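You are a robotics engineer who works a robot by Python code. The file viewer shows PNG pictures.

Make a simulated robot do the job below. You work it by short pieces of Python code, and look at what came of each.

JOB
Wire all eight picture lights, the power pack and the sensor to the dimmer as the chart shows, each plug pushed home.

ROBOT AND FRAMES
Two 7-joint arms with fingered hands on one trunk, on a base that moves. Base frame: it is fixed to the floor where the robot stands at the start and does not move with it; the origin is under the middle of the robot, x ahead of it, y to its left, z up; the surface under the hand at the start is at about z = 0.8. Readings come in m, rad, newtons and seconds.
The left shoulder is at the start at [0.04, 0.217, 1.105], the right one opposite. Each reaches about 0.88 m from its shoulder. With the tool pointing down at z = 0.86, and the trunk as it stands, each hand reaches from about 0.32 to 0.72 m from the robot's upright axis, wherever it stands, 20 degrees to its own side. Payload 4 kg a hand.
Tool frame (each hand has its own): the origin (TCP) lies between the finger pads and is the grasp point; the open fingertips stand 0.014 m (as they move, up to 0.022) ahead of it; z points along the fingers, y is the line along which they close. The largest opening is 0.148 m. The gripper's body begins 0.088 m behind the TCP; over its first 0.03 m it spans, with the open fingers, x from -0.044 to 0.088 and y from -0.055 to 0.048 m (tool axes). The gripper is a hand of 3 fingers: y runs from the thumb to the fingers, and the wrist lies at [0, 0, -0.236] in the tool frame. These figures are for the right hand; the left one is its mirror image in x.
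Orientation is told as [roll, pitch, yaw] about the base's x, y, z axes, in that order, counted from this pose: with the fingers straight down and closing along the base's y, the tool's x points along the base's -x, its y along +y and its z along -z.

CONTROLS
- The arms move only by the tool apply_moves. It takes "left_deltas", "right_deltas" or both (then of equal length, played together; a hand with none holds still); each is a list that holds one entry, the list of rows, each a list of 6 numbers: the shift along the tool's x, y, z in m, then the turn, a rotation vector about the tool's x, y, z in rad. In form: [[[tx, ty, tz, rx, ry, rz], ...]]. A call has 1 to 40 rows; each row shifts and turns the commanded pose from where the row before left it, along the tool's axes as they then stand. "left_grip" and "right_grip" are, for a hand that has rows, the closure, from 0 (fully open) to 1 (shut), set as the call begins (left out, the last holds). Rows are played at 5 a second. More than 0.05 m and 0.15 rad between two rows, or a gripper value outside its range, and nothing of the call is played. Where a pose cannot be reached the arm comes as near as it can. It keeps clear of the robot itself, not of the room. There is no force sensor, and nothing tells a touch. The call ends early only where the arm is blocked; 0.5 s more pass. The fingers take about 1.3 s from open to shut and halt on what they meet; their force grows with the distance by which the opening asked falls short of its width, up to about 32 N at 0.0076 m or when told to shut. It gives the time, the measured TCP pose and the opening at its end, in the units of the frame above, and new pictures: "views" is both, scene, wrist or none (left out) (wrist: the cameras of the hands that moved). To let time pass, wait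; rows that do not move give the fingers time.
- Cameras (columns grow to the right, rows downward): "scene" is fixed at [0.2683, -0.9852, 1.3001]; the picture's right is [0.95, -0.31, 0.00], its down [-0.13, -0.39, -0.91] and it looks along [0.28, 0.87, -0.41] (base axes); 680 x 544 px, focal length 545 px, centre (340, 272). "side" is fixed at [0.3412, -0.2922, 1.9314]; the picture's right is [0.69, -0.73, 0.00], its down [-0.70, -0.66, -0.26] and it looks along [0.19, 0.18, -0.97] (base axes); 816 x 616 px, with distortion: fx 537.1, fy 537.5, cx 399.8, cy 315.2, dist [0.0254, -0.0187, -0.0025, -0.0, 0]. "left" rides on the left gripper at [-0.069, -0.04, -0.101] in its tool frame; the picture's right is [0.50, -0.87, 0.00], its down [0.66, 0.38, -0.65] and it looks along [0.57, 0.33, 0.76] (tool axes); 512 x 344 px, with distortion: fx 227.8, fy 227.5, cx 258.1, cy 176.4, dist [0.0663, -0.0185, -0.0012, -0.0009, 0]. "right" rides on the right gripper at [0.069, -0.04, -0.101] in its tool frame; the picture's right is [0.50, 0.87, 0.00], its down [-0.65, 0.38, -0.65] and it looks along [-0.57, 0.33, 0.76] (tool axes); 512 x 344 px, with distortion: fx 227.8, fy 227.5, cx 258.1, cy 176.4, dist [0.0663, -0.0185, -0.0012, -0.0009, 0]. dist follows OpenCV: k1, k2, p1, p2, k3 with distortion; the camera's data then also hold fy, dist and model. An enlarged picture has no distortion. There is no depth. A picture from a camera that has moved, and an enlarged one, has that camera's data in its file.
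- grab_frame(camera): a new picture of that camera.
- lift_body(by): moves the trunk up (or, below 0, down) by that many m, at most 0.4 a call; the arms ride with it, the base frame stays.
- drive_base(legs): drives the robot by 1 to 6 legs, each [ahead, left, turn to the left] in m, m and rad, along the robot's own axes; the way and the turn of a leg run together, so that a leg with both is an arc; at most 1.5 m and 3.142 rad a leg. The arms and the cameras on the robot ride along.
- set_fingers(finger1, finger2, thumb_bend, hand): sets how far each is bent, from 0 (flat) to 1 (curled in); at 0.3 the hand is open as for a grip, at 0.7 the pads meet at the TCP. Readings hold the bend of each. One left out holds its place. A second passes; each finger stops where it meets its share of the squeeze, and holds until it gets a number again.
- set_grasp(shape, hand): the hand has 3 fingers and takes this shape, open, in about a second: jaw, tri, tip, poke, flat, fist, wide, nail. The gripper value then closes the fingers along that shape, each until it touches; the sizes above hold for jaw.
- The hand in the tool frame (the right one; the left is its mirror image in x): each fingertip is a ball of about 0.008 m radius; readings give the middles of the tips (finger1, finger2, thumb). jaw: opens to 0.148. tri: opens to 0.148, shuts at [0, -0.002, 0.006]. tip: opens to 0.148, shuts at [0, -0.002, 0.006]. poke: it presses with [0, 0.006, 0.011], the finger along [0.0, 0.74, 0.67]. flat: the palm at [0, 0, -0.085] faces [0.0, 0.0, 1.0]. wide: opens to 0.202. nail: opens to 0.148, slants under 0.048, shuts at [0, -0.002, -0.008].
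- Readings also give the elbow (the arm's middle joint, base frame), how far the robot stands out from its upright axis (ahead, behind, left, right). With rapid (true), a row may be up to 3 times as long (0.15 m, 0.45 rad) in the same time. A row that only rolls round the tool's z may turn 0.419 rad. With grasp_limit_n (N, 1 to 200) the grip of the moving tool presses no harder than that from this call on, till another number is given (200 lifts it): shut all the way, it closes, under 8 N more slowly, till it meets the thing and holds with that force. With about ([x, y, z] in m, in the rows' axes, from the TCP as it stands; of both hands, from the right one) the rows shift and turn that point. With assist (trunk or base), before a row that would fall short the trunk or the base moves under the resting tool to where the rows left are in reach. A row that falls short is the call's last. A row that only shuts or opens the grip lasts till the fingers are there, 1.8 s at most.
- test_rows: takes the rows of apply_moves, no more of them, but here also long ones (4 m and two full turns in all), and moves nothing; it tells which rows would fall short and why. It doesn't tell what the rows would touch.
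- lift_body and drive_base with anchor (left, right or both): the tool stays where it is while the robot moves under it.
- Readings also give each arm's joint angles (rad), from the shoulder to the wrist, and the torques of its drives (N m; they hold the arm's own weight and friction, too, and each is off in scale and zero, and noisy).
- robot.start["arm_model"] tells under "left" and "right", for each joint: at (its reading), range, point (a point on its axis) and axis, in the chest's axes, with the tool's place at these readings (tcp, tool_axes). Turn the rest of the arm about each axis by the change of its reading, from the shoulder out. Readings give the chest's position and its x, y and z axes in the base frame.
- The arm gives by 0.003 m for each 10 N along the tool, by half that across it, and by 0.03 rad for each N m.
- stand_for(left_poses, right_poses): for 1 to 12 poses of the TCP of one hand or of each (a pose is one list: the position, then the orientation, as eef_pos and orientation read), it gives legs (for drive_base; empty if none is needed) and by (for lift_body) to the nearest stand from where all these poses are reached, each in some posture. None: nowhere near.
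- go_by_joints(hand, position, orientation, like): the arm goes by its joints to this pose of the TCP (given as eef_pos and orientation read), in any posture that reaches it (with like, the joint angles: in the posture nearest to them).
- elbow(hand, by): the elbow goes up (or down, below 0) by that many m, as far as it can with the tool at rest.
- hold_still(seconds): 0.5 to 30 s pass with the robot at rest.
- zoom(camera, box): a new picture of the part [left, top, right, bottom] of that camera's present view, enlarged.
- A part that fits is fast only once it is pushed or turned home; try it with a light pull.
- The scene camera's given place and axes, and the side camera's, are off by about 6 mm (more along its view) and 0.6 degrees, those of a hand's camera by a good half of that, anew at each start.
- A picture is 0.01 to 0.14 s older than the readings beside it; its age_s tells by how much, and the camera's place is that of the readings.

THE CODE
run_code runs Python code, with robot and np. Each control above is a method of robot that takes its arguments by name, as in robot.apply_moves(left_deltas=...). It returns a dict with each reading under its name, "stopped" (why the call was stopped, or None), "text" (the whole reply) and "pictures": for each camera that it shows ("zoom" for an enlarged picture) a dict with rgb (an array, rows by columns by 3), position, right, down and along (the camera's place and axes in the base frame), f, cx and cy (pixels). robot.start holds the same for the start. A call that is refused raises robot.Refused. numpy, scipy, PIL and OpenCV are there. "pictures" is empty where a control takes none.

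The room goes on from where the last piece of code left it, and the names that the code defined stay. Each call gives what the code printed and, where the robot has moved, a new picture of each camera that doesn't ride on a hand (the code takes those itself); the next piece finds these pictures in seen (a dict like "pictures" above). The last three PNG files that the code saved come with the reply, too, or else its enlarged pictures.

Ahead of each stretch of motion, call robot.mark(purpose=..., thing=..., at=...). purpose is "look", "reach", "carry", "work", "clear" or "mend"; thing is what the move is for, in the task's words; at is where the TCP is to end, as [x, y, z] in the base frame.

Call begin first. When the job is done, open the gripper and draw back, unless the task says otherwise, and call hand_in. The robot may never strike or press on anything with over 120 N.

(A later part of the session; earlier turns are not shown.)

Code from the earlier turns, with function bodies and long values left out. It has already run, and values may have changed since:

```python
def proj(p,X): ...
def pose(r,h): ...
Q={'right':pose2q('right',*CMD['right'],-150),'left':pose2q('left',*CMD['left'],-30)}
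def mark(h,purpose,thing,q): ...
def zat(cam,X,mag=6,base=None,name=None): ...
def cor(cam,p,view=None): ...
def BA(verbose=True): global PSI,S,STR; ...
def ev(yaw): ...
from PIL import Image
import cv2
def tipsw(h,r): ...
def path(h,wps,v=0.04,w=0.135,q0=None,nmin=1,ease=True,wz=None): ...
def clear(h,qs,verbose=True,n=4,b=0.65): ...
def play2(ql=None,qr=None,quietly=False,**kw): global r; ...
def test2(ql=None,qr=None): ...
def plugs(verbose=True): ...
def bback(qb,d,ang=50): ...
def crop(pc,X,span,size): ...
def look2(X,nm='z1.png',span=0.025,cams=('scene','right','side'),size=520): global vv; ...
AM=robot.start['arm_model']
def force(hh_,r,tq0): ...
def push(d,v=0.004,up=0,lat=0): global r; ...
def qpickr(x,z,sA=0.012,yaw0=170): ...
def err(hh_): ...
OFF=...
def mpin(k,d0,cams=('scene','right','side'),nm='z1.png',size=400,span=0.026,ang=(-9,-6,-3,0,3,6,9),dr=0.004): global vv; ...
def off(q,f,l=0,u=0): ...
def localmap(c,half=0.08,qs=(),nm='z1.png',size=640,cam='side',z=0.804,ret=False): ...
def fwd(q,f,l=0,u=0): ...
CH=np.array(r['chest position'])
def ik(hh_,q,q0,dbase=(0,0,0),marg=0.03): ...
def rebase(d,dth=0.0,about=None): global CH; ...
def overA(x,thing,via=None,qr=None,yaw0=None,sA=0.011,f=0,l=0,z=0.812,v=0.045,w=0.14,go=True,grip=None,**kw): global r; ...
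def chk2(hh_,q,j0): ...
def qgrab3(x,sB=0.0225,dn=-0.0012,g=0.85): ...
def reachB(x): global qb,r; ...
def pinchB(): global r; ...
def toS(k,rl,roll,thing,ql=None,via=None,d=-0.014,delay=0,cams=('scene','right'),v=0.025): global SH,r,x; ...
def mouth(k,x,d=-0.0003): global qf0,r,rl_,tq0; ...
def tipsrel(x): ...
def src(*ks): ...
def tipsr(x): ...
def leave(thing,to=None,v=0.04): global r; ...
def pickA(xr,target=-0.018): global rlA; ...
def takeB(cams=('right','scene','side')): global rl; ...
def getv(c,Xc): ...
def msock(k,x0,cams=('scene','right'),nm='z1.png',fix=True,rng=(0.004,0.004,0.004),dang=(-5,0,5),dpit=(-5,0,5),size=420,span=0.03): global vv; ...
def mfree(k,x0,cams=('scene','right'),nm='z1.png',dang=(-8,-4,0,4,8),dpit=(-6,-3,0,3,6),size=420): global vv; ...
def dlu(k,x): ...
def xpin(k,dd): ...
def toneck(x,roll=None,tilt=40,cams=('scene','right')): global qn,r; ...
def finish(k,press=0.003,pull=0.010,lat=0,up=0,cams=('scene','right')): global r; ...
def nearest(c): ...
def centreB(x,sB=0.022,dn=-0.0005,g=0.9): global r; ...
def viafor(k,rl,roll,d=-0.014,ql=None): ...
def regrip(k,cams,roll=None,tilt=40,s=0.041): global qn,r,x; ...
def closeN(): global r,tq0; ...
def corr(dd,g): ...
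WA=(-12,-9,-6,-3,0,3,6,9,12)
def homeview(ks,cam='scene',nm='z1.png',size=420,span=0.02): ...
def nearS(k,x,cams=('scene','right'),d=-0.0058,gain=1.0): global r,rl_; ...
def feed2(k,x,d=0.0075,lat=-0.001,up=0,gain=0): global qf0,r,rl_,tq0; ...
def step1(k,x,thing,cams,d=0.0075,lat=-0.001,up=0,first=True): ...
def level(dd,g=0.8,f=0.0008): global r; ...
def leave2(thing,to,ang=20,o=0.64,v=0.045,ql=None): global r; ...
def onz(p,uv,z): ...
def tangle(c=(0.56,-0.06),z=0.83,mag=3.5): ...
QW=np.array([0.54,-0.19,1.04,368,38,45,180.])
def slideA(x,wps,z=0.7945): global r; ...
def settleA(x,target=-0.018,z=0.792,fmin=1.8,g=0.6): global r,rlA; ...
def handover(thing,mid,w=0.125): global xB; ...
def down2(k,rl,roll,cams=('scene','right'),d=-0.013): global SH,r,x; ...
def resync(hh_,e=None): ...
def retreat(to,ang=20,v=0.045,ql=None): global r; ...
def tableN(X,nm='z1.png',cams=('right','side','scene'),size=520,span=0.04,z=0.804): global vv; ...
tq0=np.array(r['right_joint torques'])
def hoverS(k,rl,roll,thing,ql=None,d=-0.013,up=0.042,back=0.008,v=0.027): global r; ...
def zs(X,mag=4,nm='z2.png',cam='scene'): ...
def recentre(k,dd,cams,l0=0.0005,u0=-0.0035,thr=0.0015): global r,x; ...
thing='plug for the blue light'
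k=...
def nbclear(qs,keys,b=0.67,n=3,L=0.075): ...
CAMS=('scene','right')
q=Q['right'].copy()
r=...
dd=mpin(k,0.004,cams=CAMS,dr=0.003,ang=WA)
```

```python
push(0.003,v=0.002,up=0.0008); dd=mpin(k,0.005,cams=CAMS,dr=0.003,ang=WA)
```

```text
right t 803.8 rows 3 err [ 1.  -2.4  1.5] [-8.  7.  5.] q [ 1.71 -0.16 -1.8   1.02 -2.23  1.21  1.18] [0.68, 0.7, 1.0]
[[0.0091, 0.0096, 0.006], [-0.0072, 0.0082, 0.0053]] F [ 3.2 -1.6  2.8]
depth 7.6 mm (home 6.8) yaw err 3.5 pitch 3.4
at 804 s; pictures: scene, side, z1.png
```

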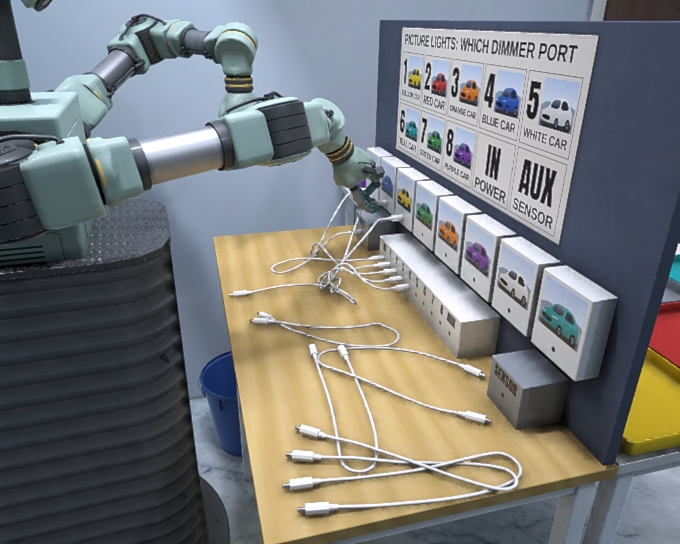

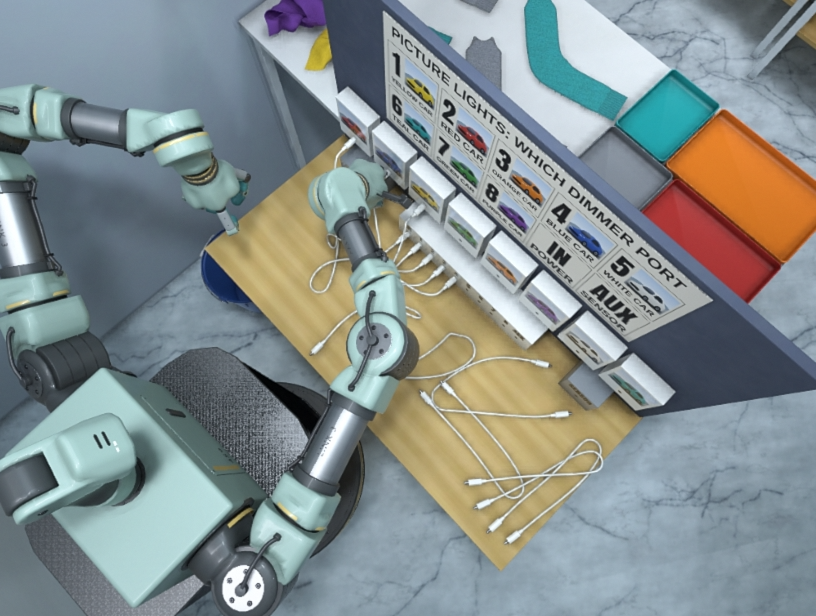

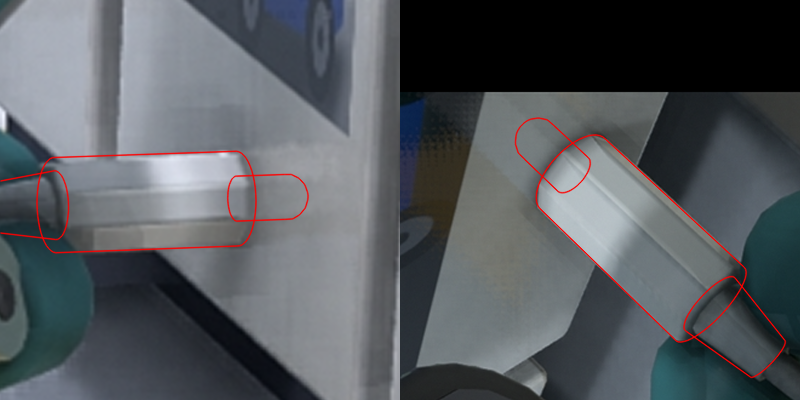

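```python
mark('right','clear',thing,QW)
r=robot.set_fingers(finger1=0.62,finger2=0.62,hand='right'); dd=mpin(k,0.0065,cams=CAMS,dr=0.001,ang=WA,nm='z2.png'); tipsrel(xpin(k,dd)); look2(S[k]-0.05*ev(PSI)-[0,0,0.01],span=0.055,cams=CAMS,size=600)
```

```text
depth 6.8 mm (home 6.8) yaw err 4.7 pitch 1.3
tips in plug frame (s from face, left, up) [[34.3, -14.4, -11.3], [31.1, 24.3, -0.5], [73.5, 1.0, 17.2]]
at 805 s; pictures: scene, side, z2.png, z1.png
```

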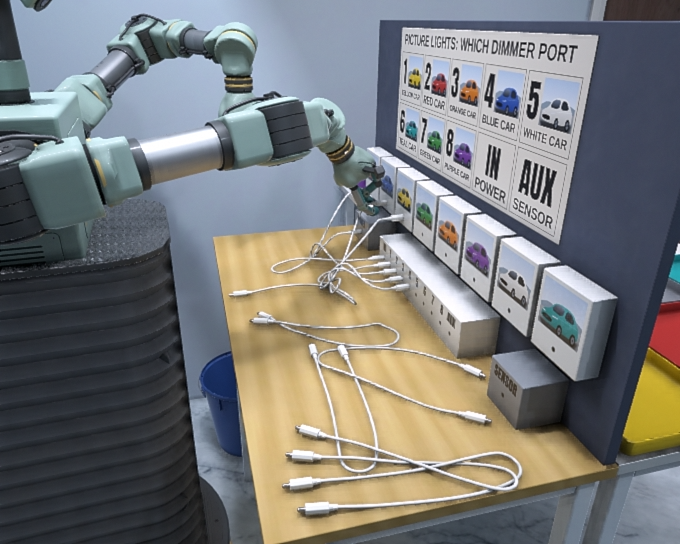

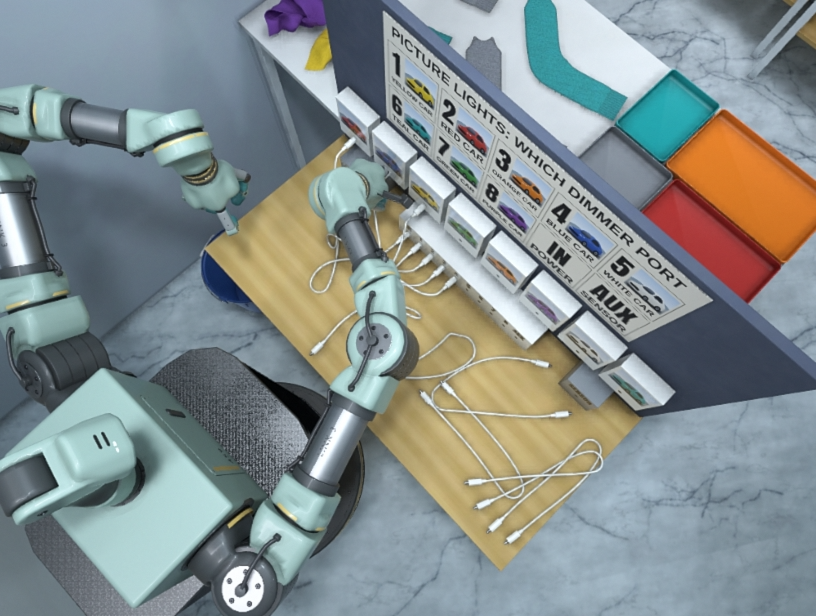

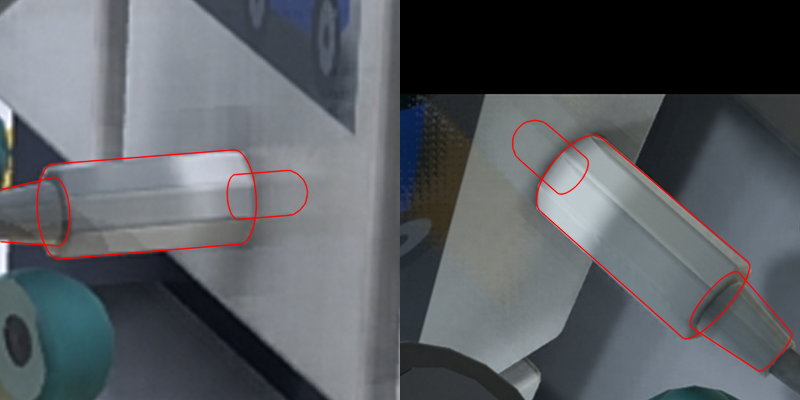

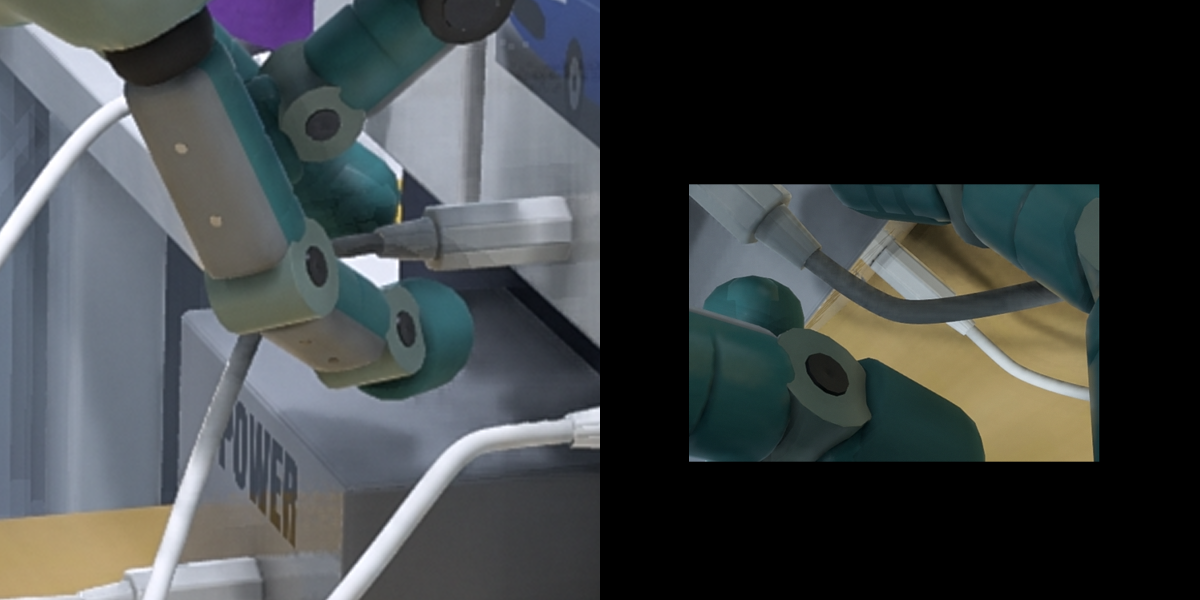

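```python
q=Q['right'].copy(); b1=bback(q,0.012,ang=15); b=bback(q,0.04,ang=25); mid=np.r_[0.59,0.0,1.03,0.5*(b[3:]+QW[3:])]
qs=np.vstack([[b1],path('right',[b,mid,QW],q0=b1,v=0.045,w=0.13)]); print(test2(None,qs)); nbclear(qs[1:],['yellow','blue']); clear('right',qs)
r=play2(None,qs,quietly=True)
homeview(['IN','1','2','3','4'],size=320,nm='z2.png'); homeview(['power','red','blue','yellow'],size=320,nm='z3.png')
PL=plugs(); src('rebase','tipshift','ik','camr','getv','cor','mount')
```

```text
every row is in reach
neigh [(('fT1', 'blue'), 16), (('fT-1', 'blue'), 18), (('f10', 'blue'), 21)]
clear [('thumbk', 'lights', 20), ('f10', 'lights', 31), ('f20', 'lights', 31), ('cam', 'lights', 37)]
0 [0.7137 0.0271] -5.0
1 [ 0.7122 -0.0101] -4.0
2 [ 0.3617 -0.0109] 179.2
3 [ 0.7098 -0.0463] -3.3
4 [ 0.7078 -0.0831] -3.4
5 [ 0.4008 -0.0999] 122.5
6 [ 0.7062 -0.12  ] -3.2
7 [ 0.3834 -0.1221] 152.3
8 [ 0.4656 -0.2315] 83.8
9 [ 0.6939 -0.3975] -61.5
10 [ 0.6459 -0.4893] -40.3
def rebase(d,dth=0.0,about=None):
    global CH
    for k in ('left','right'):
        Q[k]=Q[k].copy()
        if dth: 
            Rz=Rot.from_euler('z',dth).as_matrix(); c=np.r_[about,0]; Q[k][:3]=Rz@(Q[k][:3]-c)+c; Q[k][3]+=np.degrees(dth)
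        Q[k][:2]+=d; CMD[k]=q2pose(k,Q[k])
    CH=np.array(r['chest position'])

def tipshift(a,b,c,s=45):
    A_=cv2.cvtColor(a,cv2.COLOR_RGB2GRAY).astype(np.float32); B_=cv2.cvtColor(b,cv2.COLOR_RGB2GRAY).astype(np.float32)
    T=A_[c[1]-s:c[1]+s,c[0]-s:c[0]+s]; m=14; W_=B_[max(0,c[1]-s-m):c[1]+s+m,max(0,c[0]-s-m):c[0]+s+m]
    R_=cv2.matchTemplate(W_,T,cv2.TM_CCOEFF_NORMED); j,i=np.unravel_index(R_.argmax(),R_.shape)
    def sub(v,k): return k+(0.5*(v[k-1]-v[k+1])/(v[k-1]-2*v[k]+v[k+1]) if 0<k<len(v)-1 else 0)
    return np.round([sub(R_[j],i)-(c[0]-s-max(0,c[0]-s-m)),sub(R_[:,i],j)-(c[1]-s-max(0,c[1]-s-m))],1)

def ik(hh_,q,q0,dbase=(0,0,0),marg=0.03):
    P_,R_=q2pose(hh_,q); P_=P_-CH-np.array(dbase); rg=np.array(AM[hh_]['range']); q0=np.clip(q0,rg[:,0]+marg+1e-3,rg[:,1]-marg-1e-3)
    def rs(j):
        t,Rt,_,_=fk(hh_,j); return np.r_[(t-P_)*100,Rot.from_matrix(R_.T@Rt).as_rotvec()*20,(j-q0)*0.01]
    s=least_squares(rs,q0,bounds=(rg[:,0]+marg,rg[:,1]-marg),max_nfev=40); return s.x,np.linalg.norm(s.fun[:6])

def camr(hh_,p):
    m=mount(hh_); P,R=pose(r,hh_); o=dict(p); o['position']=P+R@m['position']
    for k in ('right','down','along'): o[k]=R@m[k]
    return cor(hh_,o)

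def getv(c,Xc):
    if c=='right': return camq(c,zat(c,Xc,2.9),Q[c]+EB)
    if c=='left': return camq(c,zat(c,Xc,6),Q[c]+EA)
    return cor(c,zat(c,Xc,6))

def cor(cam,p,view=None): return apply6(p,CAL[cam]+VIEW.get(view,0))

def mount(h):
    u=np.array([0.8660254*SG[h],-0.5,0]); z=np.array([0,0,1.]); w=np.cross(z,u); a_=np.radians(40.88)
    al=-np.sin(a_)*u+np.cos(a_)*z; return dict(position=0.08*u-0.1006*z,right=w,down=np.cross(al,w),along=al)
at 808 s; pictures: scene, side, z2.png, z3.png, z1.png
```

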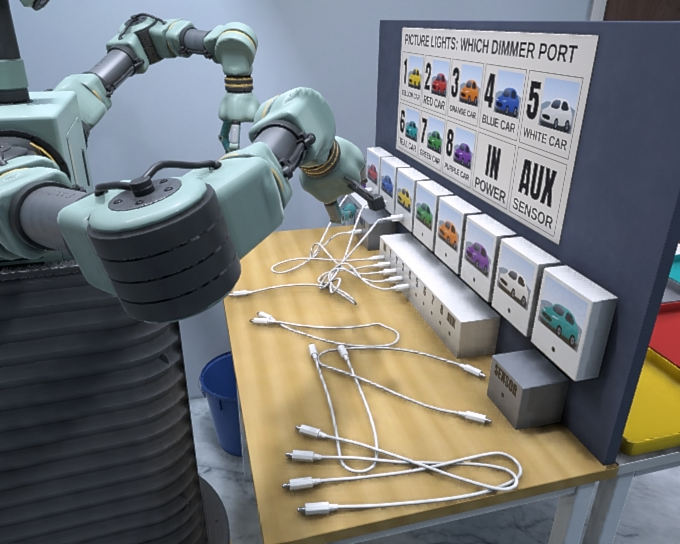

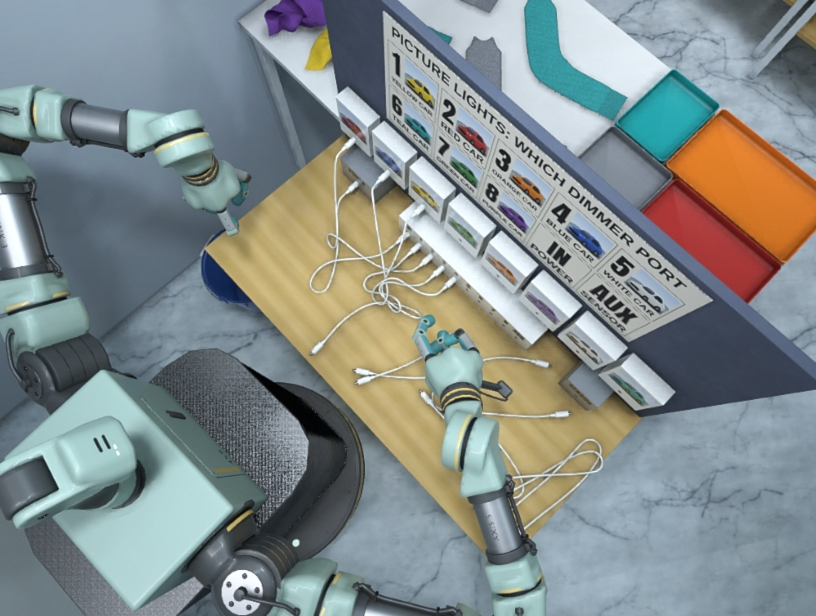

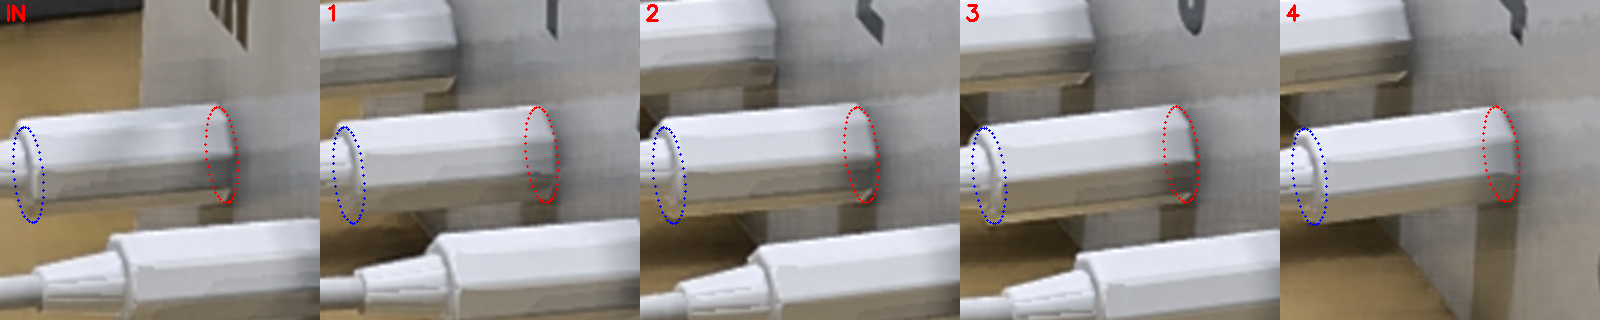

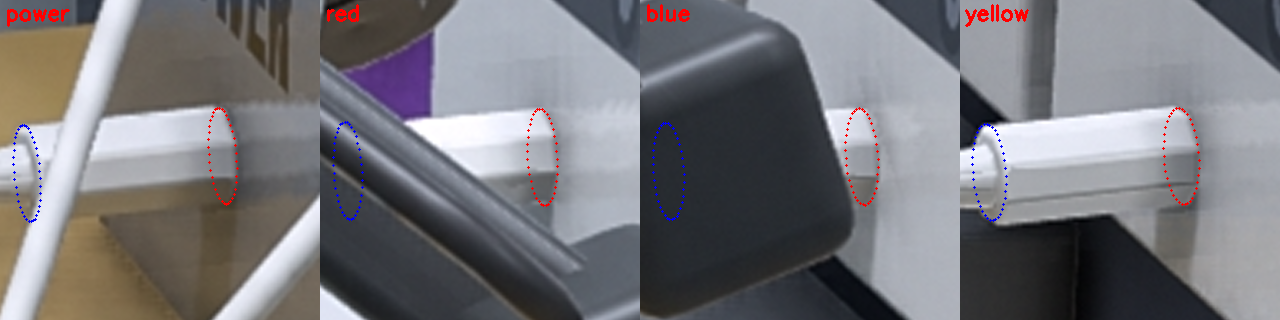

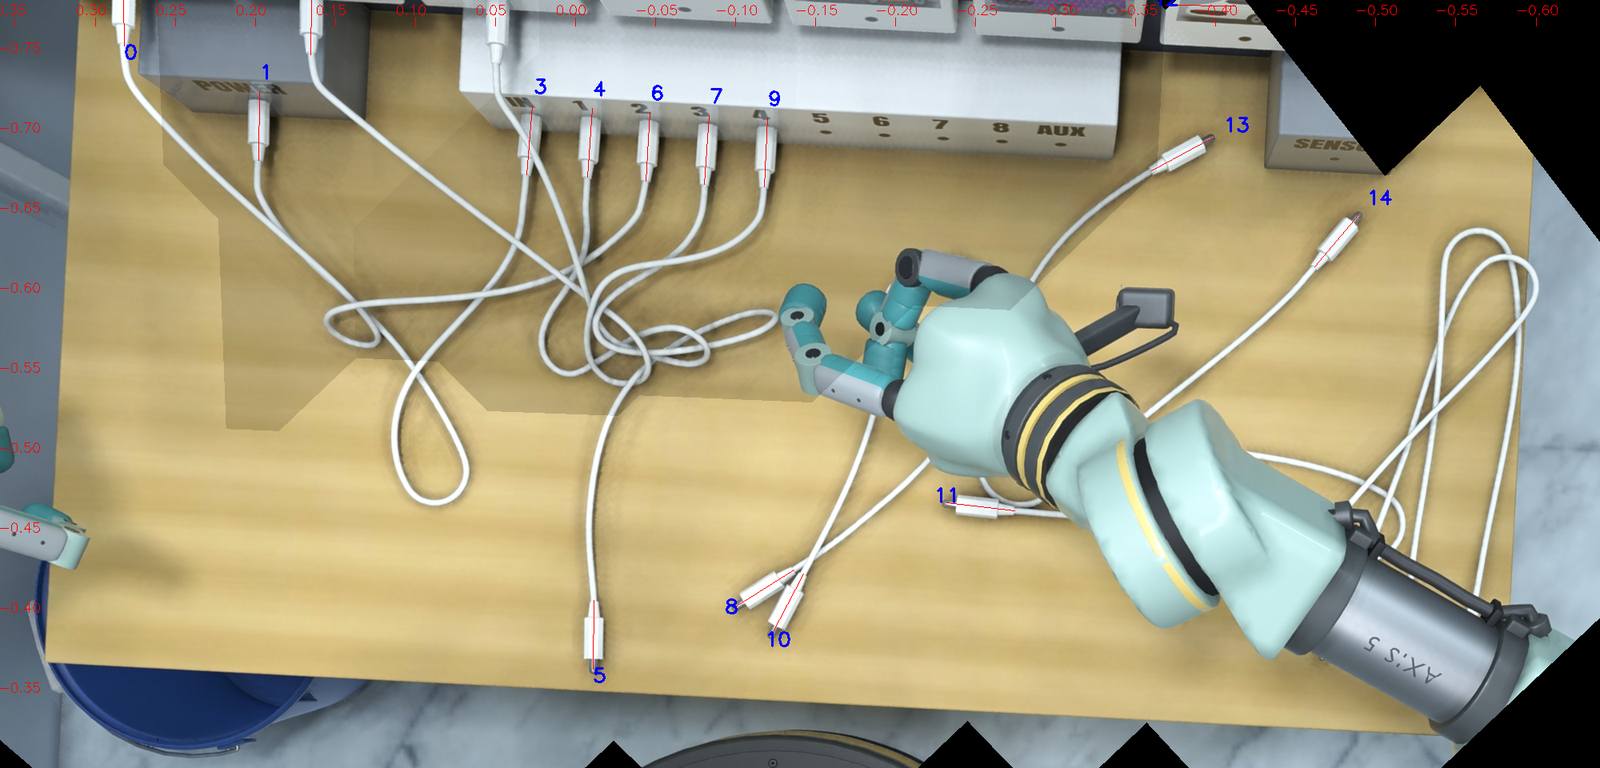

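```python
print(r['text'][-900:]); print(CH,r['left_joint angles'],r['right_joint angles'],r['right_elbow'] if 'right_elbow' in r else '')
print({k_:np.round(v,3).tolist() for k_,v in S.items()})
PICK={'D1':(0.401,-0.100,122),'D2':(0.383,-0.122,152),'F2':(0.362,-0.011,179),'H1':(0.510,-0.250,88),'H2':(0.4656,-0.2315,84),'I1':(0.393,-0.422,139),'I2':(0.370,-0.467,156),'J1':(0.355,-0.515,173),'J2':(0.363,-0.553,168),'Ga':(0.59,-0.33,-50),'Gb':(0.55,-0.42,-45)}
rgL=np.array(AM['left']['range']); rgR=np.array(AM['right']['range'])
jL=np.array(r['left_joint angles']); jR=np.array([1.81,0.42,-2.22,1.82,-2.59,0.92,1.79])
def mg(hh_,q,j0,db):
    j,e=ik(hh_,q,np.array(j0,float),dbase=db); rg=np.array(AM[hh_]['range']); m=np.minimum(j-rg[:,0],rg[:,1]-j); return '%s(j%d %.2f)'%('ok' if e<0.1 else 'NO',m.argmin()+1,m.min())
for by in (-0.27,-0.33,-0.37):
    db=(-0.015,by+0.041,0); print('base y',by)
    print('  ',[(n,mg('left',qpickr(np.r_[p[0],p[1],0.8067,p[2],0],0.795,0.011,170),jL,db)) for n,p in PICK.items()])
    print('  ',[(k_,mg('right',np.r_[S[k_]-0.03*ev(PSI),350,47,16,180],jR,db)) for k_ in ('5','6','7','8','AUX','sensor','green','orange','purple','white','teal')])
```

```text
.946, -2.065, 2.044, -1.728, 1.827, 0.494]
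left_joint torques: [18.68, -7.18, 6.98, 0.26, -0.09, 0.14, 0.17]
left_elbow: [0.2647, 0.457, 1.2518]
right_eef_pos: [0.5451, -0.1986, 1.051]
right_orientation: [-0.656, -0.782, 1.699]
right_finger_gap: 0.0358
right_shape: fingers
right_bend: [0.62, 0.62, 1.0]
right_fingertips: [[0.0203, 0.0119, 0.006], [-0.02, 0.012, 0.0064], [0.0005, 0.0294, -0.0375]]
right_joint angles: [1.763, 1.134, -1.515, 2.19, -1.848, 0.885, 1.08]
right_joint torques: [12.37, -1.57, 5.35, -1.96, -0.12, -0.71, 0.09]
right_elbow: [0.2568, -0.5761, 1.1423]
right joints allow a turn about the tool's z of: [1.92, -4.189]
trunk travel left (down, up): [-0.275, 0.231]
robot x, y, heading: [0.0404, -0.0417, -0.001]
stands out: [0.52, 0.276, 0.573, 0.602]
chest position: [0.0438, -0.0399, 1.1033]
chest axes: [[1.0, 0.0003, -0.0037], [-0.0003, 1.0, 0.0001], [0.0037, -0.0001, 1.0]]
[ 0.044  -0.0407  1.1065] [2.307, 0.946, -2.065, 2.044, -1.728, 1.827, 0.494] [1.763, 1.134, -1.515, 2.19, -1.848, 0.885, 1.08] [0.2568, -0.5761, 1.1423]
{'IN': [0.699, 0.02, 0.831], '1': [0.697, -0.015, 0.831], '2': [0.696, -0.051, 0.831], '3': [0.694, -0.087, 0.831], '4': [0.692, -0.123, 0.831], '5': [0.69, -0.159, 0.831], '6': [0.688, -0.195, 0.831], '7': [0.686, -0.231, 0.831], '8': [0.684, -0.267, 0.831], 'AUX': [0.682, -0.303, 0.831], 'red': [0.746, 0.224, 0.922], 'blue': [0.741, 0.119, 0.922], 'yellow': [0.735, 0.014, 0.922], 'green': [0.73, -0.091, 0.922], 'orange': [0.724, -0.195, 0.922], 'purple': [0.719, -0.3, 0.922], 'white': [0.713, -0.405, 0.922], 'teal': [0.708, -0.51, 0.922], 'power': [0.708, 0.188, 0.831], 'sensor': [0.674, -0.47, 0.831]}
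base y -0.27
   [('D1', 'ok(j3 0.28)'), ('D2', 'ok(j4 0.30)'), ('F2', 'ok(j4 0.21)'), ('H1', 'ok(j2 0.57)'), ('H2', 'ok(j3 0.44)'), ('I1', 'ok(j2 0.17)'), ('I2', 'ok(j2 0.07)'), ('J1', 'NO(j2 0.03)'), ('J2', 'NO(j2 0.03)'), ('Ga', 'ok(j2 0.38)'), ('Gb', 'ok(j2 0.17)')]
   [('5', 'ok(j5 0.12)'), ('6', 'ok(j5 0.11)'), ('7', 'ok(j5 0.06)'), ('8', 'ok(j5 0.05)'), ('AUX', 'ok(j5 0.03)'), ('sensor', 'NO(j5 0.03)'), ('green', 'ok(j2 0.11)'), ('orange', 'ok(j5 0.28)'), ('purple', 'ok(j5 0.28)'), ('white', 'ok(j5 0.22)'), ('teal', 'ok(j5 0.25)')]
base y -0.33
   [('D1', 'ok(j4 0.30)'), ('D2', 'ok(j4 0.26)'), ('F2', 'ok(j4 0.25)'), ('H1', 'ok(j3 0.41)'), ('H2', 'ok(j3 0.36)'), ('I1', 'ok(j2 0.29)'), ('I2', 'ok(j2 0.20)'), ('J1', 'ok(j2 0.11)'), ('J2', 'NO(j2 0.03)'), ('Ga', 'ok(j2 0.53)'), ('Gb', 'ok(j2 0.34)')]
   [('5', 'ok(j2 0.13)'), ('6', 'ok(j5 0.14)'), ('7', 'ok(j5 0.12)'), ('8', 'ok(j5 0.10)'), ('AUX', 'ok(j5 0.04)'), ('sensor', 'NO(j5 0.03)'), ('green', 'NO(j2 0.03)'), ('orange', 'ok(j2 0.24)'), ('purple', 'ok(j5 0.28)'), ('white', 'ok(j5 0.24)'), ('teal', 'ok(j5 0.22)')]
base y -0.37
   [('D1', 'ok(j4 0.30)'), ('D2', 'ok(j4 0.26)'), ('F2', 'ok(j4 0.30)'), ('H1', 'ok(j3 0.43)'), ('H2', 'ok(j3 0.30)'), ('I1', 'ok(j2 0.31)'), ('I2', 'ok(j2 0.23)'), ('J1', 'ok(j7 0.16)'), ('J2', 'ok(j2 0.11)'), ('Ga', 'ok(j3 0.61)'), ('Gb', 'ok(j2 0.45)')]
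   [('5', 'ok(j2 0.03)'), ('6', 'ok(j2 0.12)'), ('7', 'ok(j5 0.13)'), ('8', 'ok(j5 0.12)'), ('AUX', 'ok(j5 0.09)'), ('sensor', 'NO(j5 0.03)'), ('green', 'NO(j2 0.03)'), ('orange', 'ok(j2 0.12)'), ('purple', 'ok(j5 0.28)'), ('white', 'ok(j5 0.26)'), ('teal', 'ok(j5 0.21)')]
at 808 s; pictures: none, as the robot has not moved
```

```python
b0=np.array(r['robot x, y, heading']); PL0=PL
robot.mark(purpose='reach',thing='plug for port 5 (white light)',at=[0.43,-0.06,0.99])
pl0=pose(r,'left')[0].copy(); pr0=pose(r,'right')[0].copy()
r=robot.drive_base(legs=[[-0.016,-0.303,0.0]]); b1=np.array(r['robot x, y, heading']); print(r['stopped'],b0,b1,r['time_s'])
rebase((b1-b0)[:2],(b1-b0)[2],b0[:2]); print(Q,(err('left')[:3]*1000).round(1),(err('right')[:3]*1000).round(1))
ims=[]
for h_ in ('left','right'):
    T=tipsw(h_,r)[:2] if h_=='right' else tipsw(h_,r); X=np.mean(T,0)
    for c in ('side','scene'):
        p=cor(c,zat(c,X,5)); cp=crop(p,X,0.045,400); im=cp['rgb'].copy()
        for t in T:
            u=proj(cp,t-OFF[c]+(OFF['left'] if h_=='left' else 0)); cv2.circle(im,(int(u[0]),int(u[1])),int(0.008/0.045*200),(255,0,0),1)
        ims.append(im)
Image.fromarray(np.hstack(ims)).save('z1.png')
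```

```text
None [ 0.0404 -0.0417 -0.001 ] [ 0.0265 -0.3384  0.002 ] 810.1
{'right': array([  0.5265,  -0.4852,   1.04  , 368.1719,  38.    ,  45.    , 180.    ]), 'left': array([  0.4253,  -0.0555,   1.    , 185.1719,   0.    ,   0.    ,   0.    ])} [-4.2 -6.1  1.8] [  1.5 -10.9   4.6]
at 810 s; pictures: scene, side, z1.png
```

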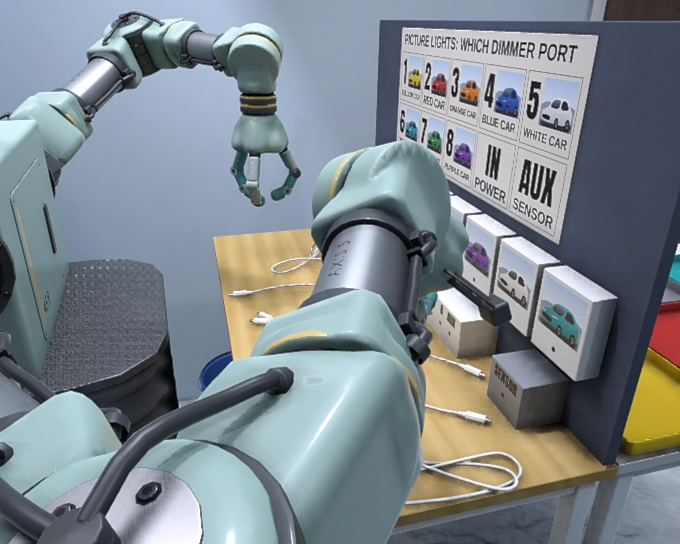

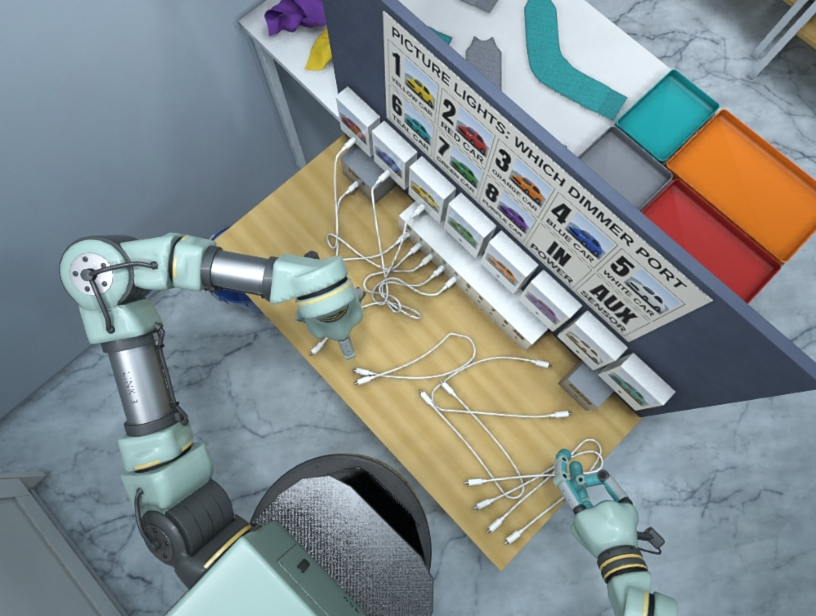

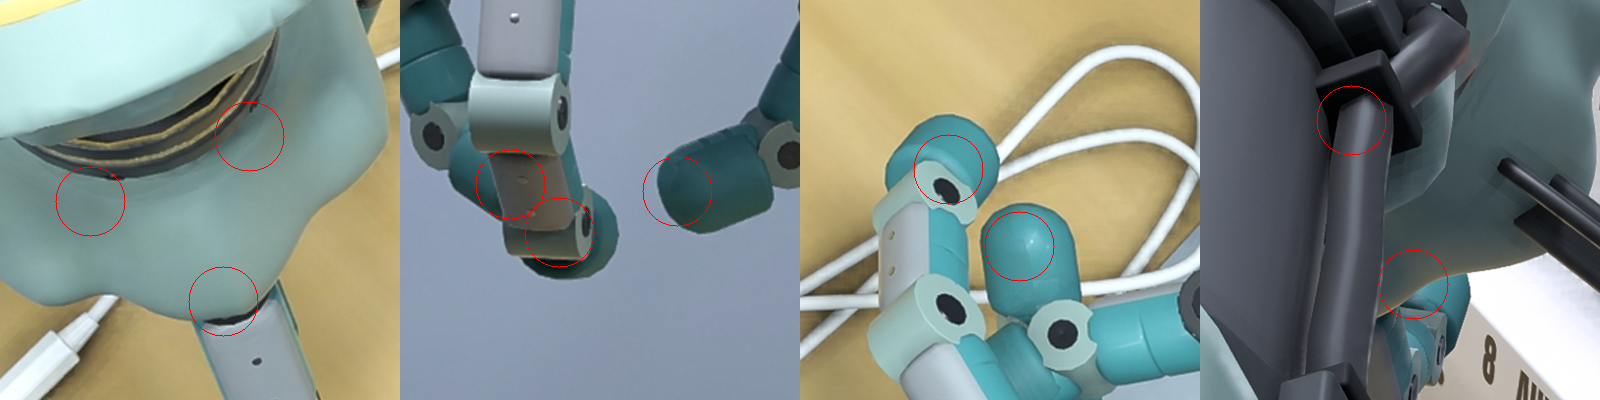

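```python
print(pose(r,'left')[0]-pl0,pose(r,'right')[0]-pr0,r['chest position'])
r=robot.hold_still(seconds=0.5); b2=np.array(r['robot x, y, heading']); print(b2,r['chest position'],r['chest axes'])
print(pose(r,'left')[0]-pl0,pose(r,'right')[0]-pr0,(err('left')[:3]*1000).round(1),(err('right')[:3]*1000).round(1)); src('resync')
```

```text
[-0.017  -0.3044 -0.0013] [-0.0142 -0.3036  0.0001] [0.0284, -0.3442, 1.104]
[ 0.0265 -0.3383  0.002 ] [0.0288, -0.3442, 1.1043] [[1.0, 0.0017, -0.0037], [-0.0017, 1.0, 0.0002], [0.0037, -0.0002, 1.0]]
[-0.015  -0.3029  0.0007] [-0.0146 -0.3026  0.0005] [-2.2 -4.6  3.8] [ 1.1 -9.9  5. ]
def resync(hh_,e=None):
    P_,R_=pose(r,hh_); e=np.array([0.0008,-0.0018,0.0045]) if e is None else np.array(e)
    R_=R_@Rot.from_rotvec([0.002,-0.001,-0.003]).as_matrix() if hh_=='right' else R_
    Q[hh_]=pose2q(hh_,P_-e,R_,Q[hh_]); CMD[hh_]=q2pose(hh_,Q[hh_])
at 811 s; pictures: scene, side
```

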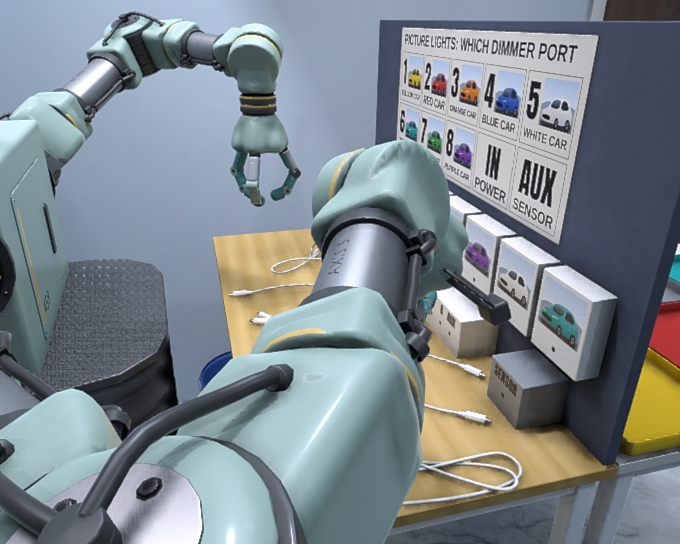

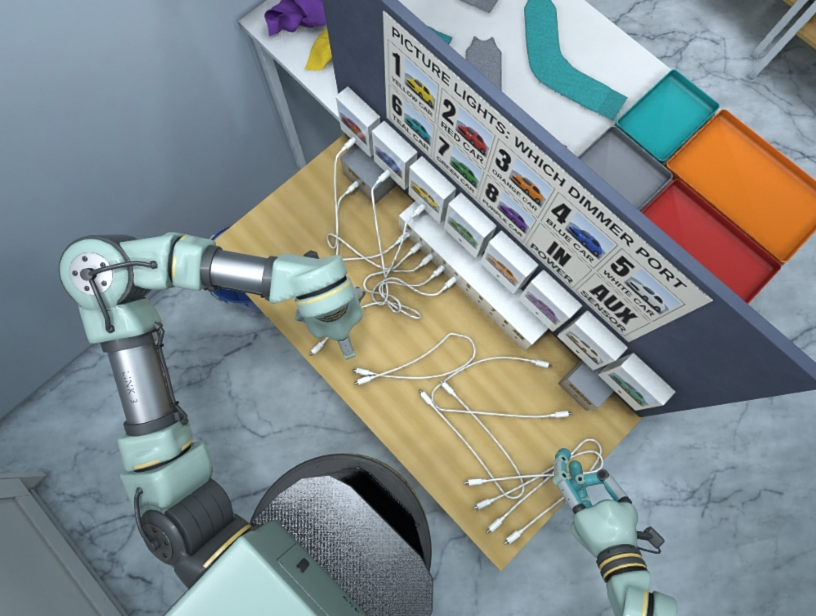

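```python
rebase(np.array([-0.0011,-0.0068]),-0.0016,np.array([0.0265,-0.3384])); print((err('left')[:3]*1000).round(1),(err('right')[:3]*1000).round(1))
PL=plugs(); Image.open('z1.png').copy().save('z2.png'); x=nearest([0.401,-0.100]); x2=nearest([0.383,-0.122]); q0=qpickr(x,0.8,0.011,200)
localmap([0.41,-0.10],0.10,[q0,fwd(q0,0.067,-0.017)],size=760)
```

```text
[-1.6  2.8  3.8] [ 2.4 -2.3  5. ]
0 [0.7137 0.0271] -5.0
1 [ 0.7122 -0.01  ] -3.9
2 [ 0.3616 -0.0109] 179.2
3 [ 0.7099 -0.0463] -3.2
4 [ 0.7078 -0.0831] -3.5
5 [ 0.4007 -0.0999] 122.7
6 [ 0.7062 -0.12  ] -3.1
7 [ 0.3834 -0.1221] 152.3
8 [ 0.5098 -0.2496] 88.2
9 [ 0.6937 -0.397 ] -61.3
10 [ 0.3932 -0.4223] 139.1
11 [ 0.3701 -0.4667] 155.8
12 [ 0.6455 -0.489 ] -40.4
13 [ 0.3548 -0.5145] 172.5
14 [ 0.3633 -0.553 ] 167.7
at 811 s; pictures: z2.png, z1.png
```

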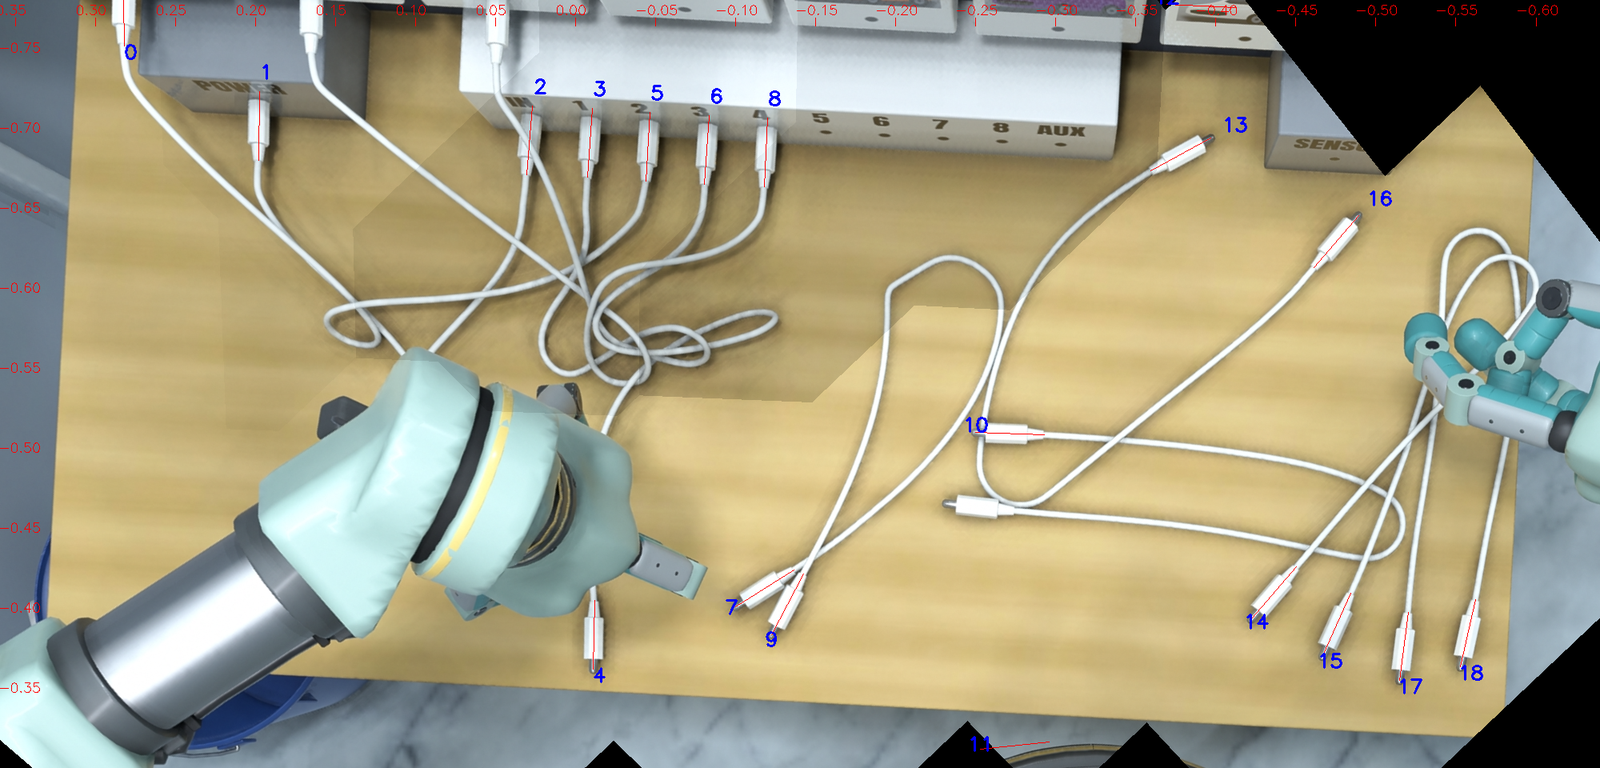

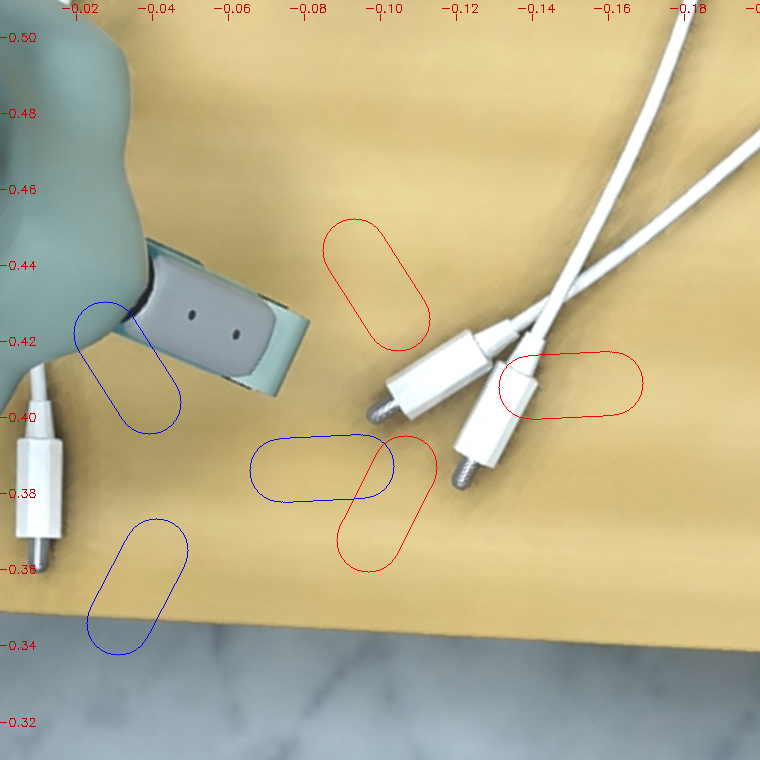

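```python
thing='plug for port 5 (white light)'
xr=overA(x,thing,yaw0=200,f=0.067,l=-0.015,z=0.806)
p=zat('left',xr[:3]-0.0*ev(xr[3]),1.5); Image.fromarray(p['rgb']).save('z2.png')
```

```text
6 clear 0.03 every row is in reach
seen [  0.4031  -0.1009   0.8067 122.415   -0.0057] shift [ 0.0024 -0.001  -0.     -0.2565 -0.0059]
at 813 s; pictures: scene, side, z1.png, z2.png
```

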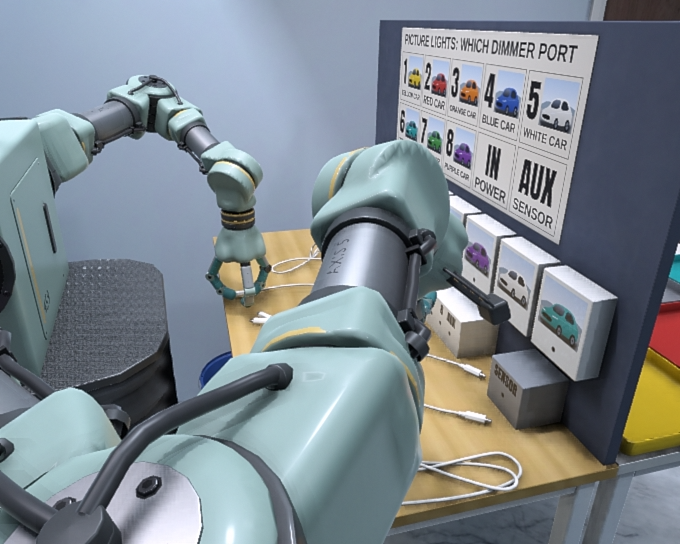

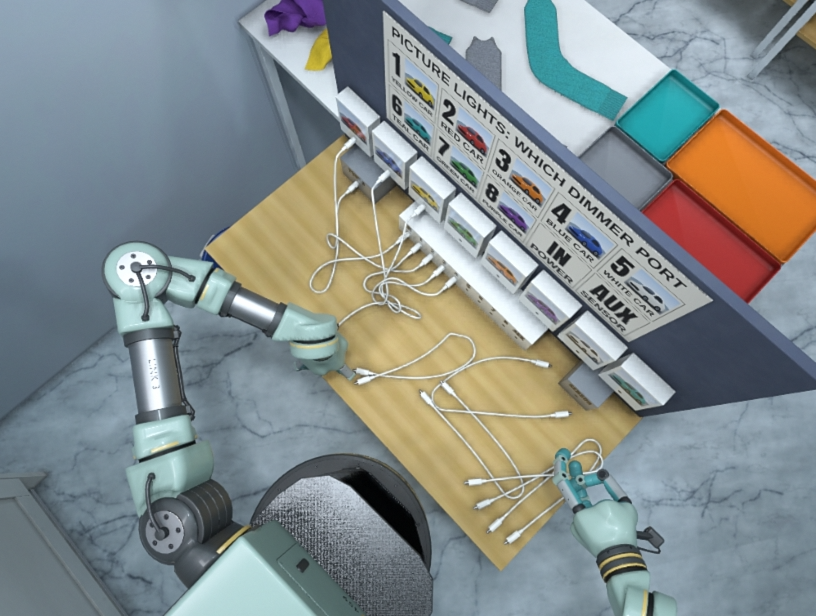

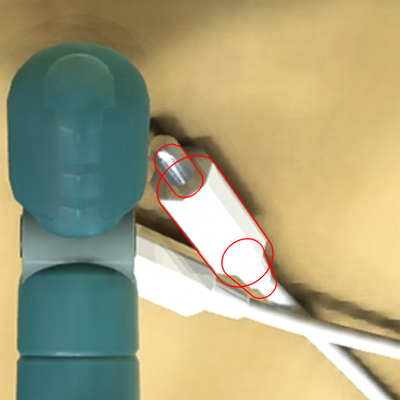

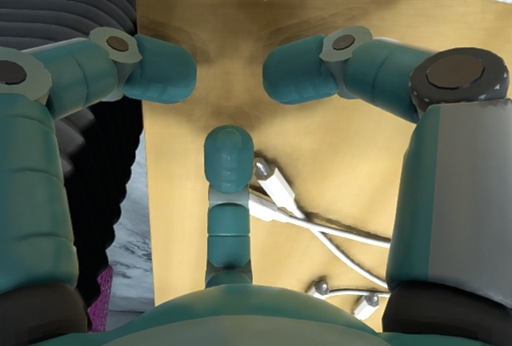

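```python
xr=slideA(xr,[(0.067,-0.014),(0.056,-0.014),(0.046,-0.012),(0.036,-0.006),(0.025,-0.001),(0.013,0.001),(0.002,0.001),(-0.006,0.002),(0,-0.001)])
```

```text
[0.6 3.1 8.7] [0.4116, -0.1162, 0.8018]
[  0.4048  -0.0975   0.8067 120.9046  -0.0212] (array([-0.0194, -0.0044, -0.0048]), array([-0.9994, -0.0338,  0.0047]))
at 816 s; pictures: scene, side, z1.png, z2.png
```

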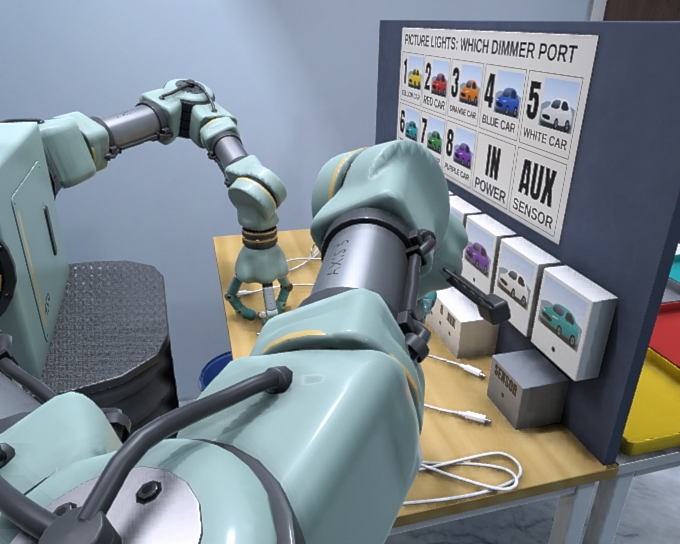

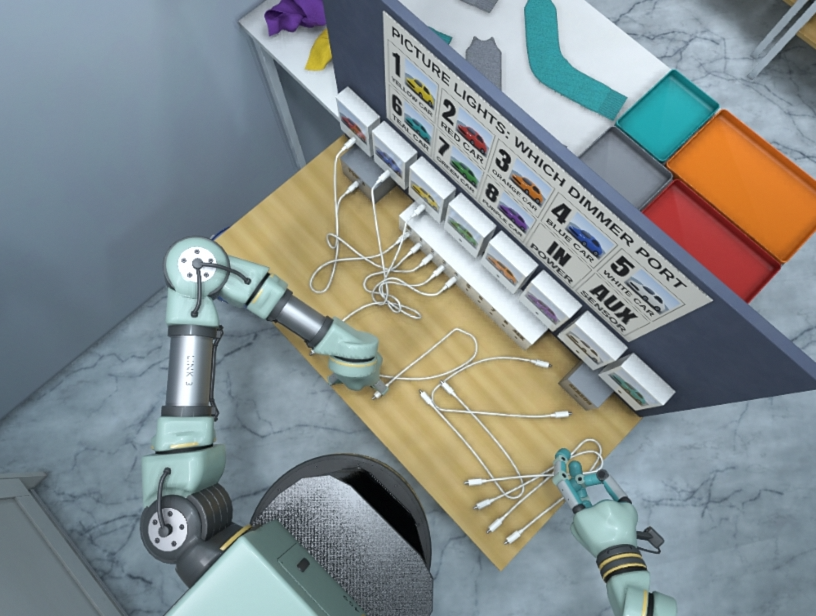

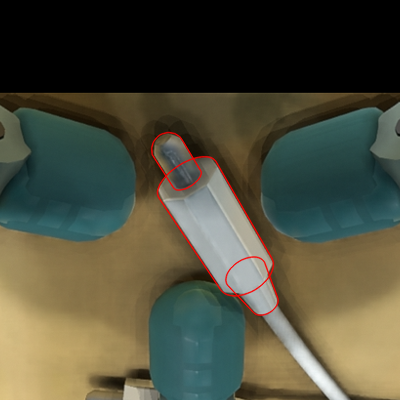

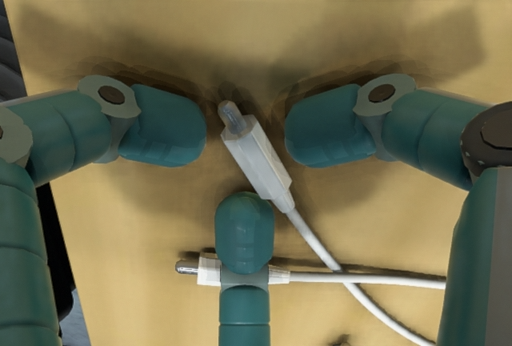

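```python
print(settleA(xr))
```

```text
z 0.792 F [-0.3 -0.3 -0.6] tcp z 0.8001
z 0.791 F [ 0.5 -0.9 -5.4] tcp z 0.7997
ball in tool [-17.9  -2.6  -6.8] [-1.   -0.01  0.01]
818.2 [[-0.0116, 0.0066, -0.0092], [0.0133, 0.0089, -0.0104], [0.0001, -0.0167, -0.01]]
held: score 36 ball [-14.9  -3.   -5.7] yaw 3.1 pitch -1.8 [[-0.0116, 0.0066, -0.0092], [0.0135, 0.0085, -0.0091], [0.0001, -0.0167, -0.01]]
True
at 819 s; pictures: scene, side, z2.png, z1.png
```

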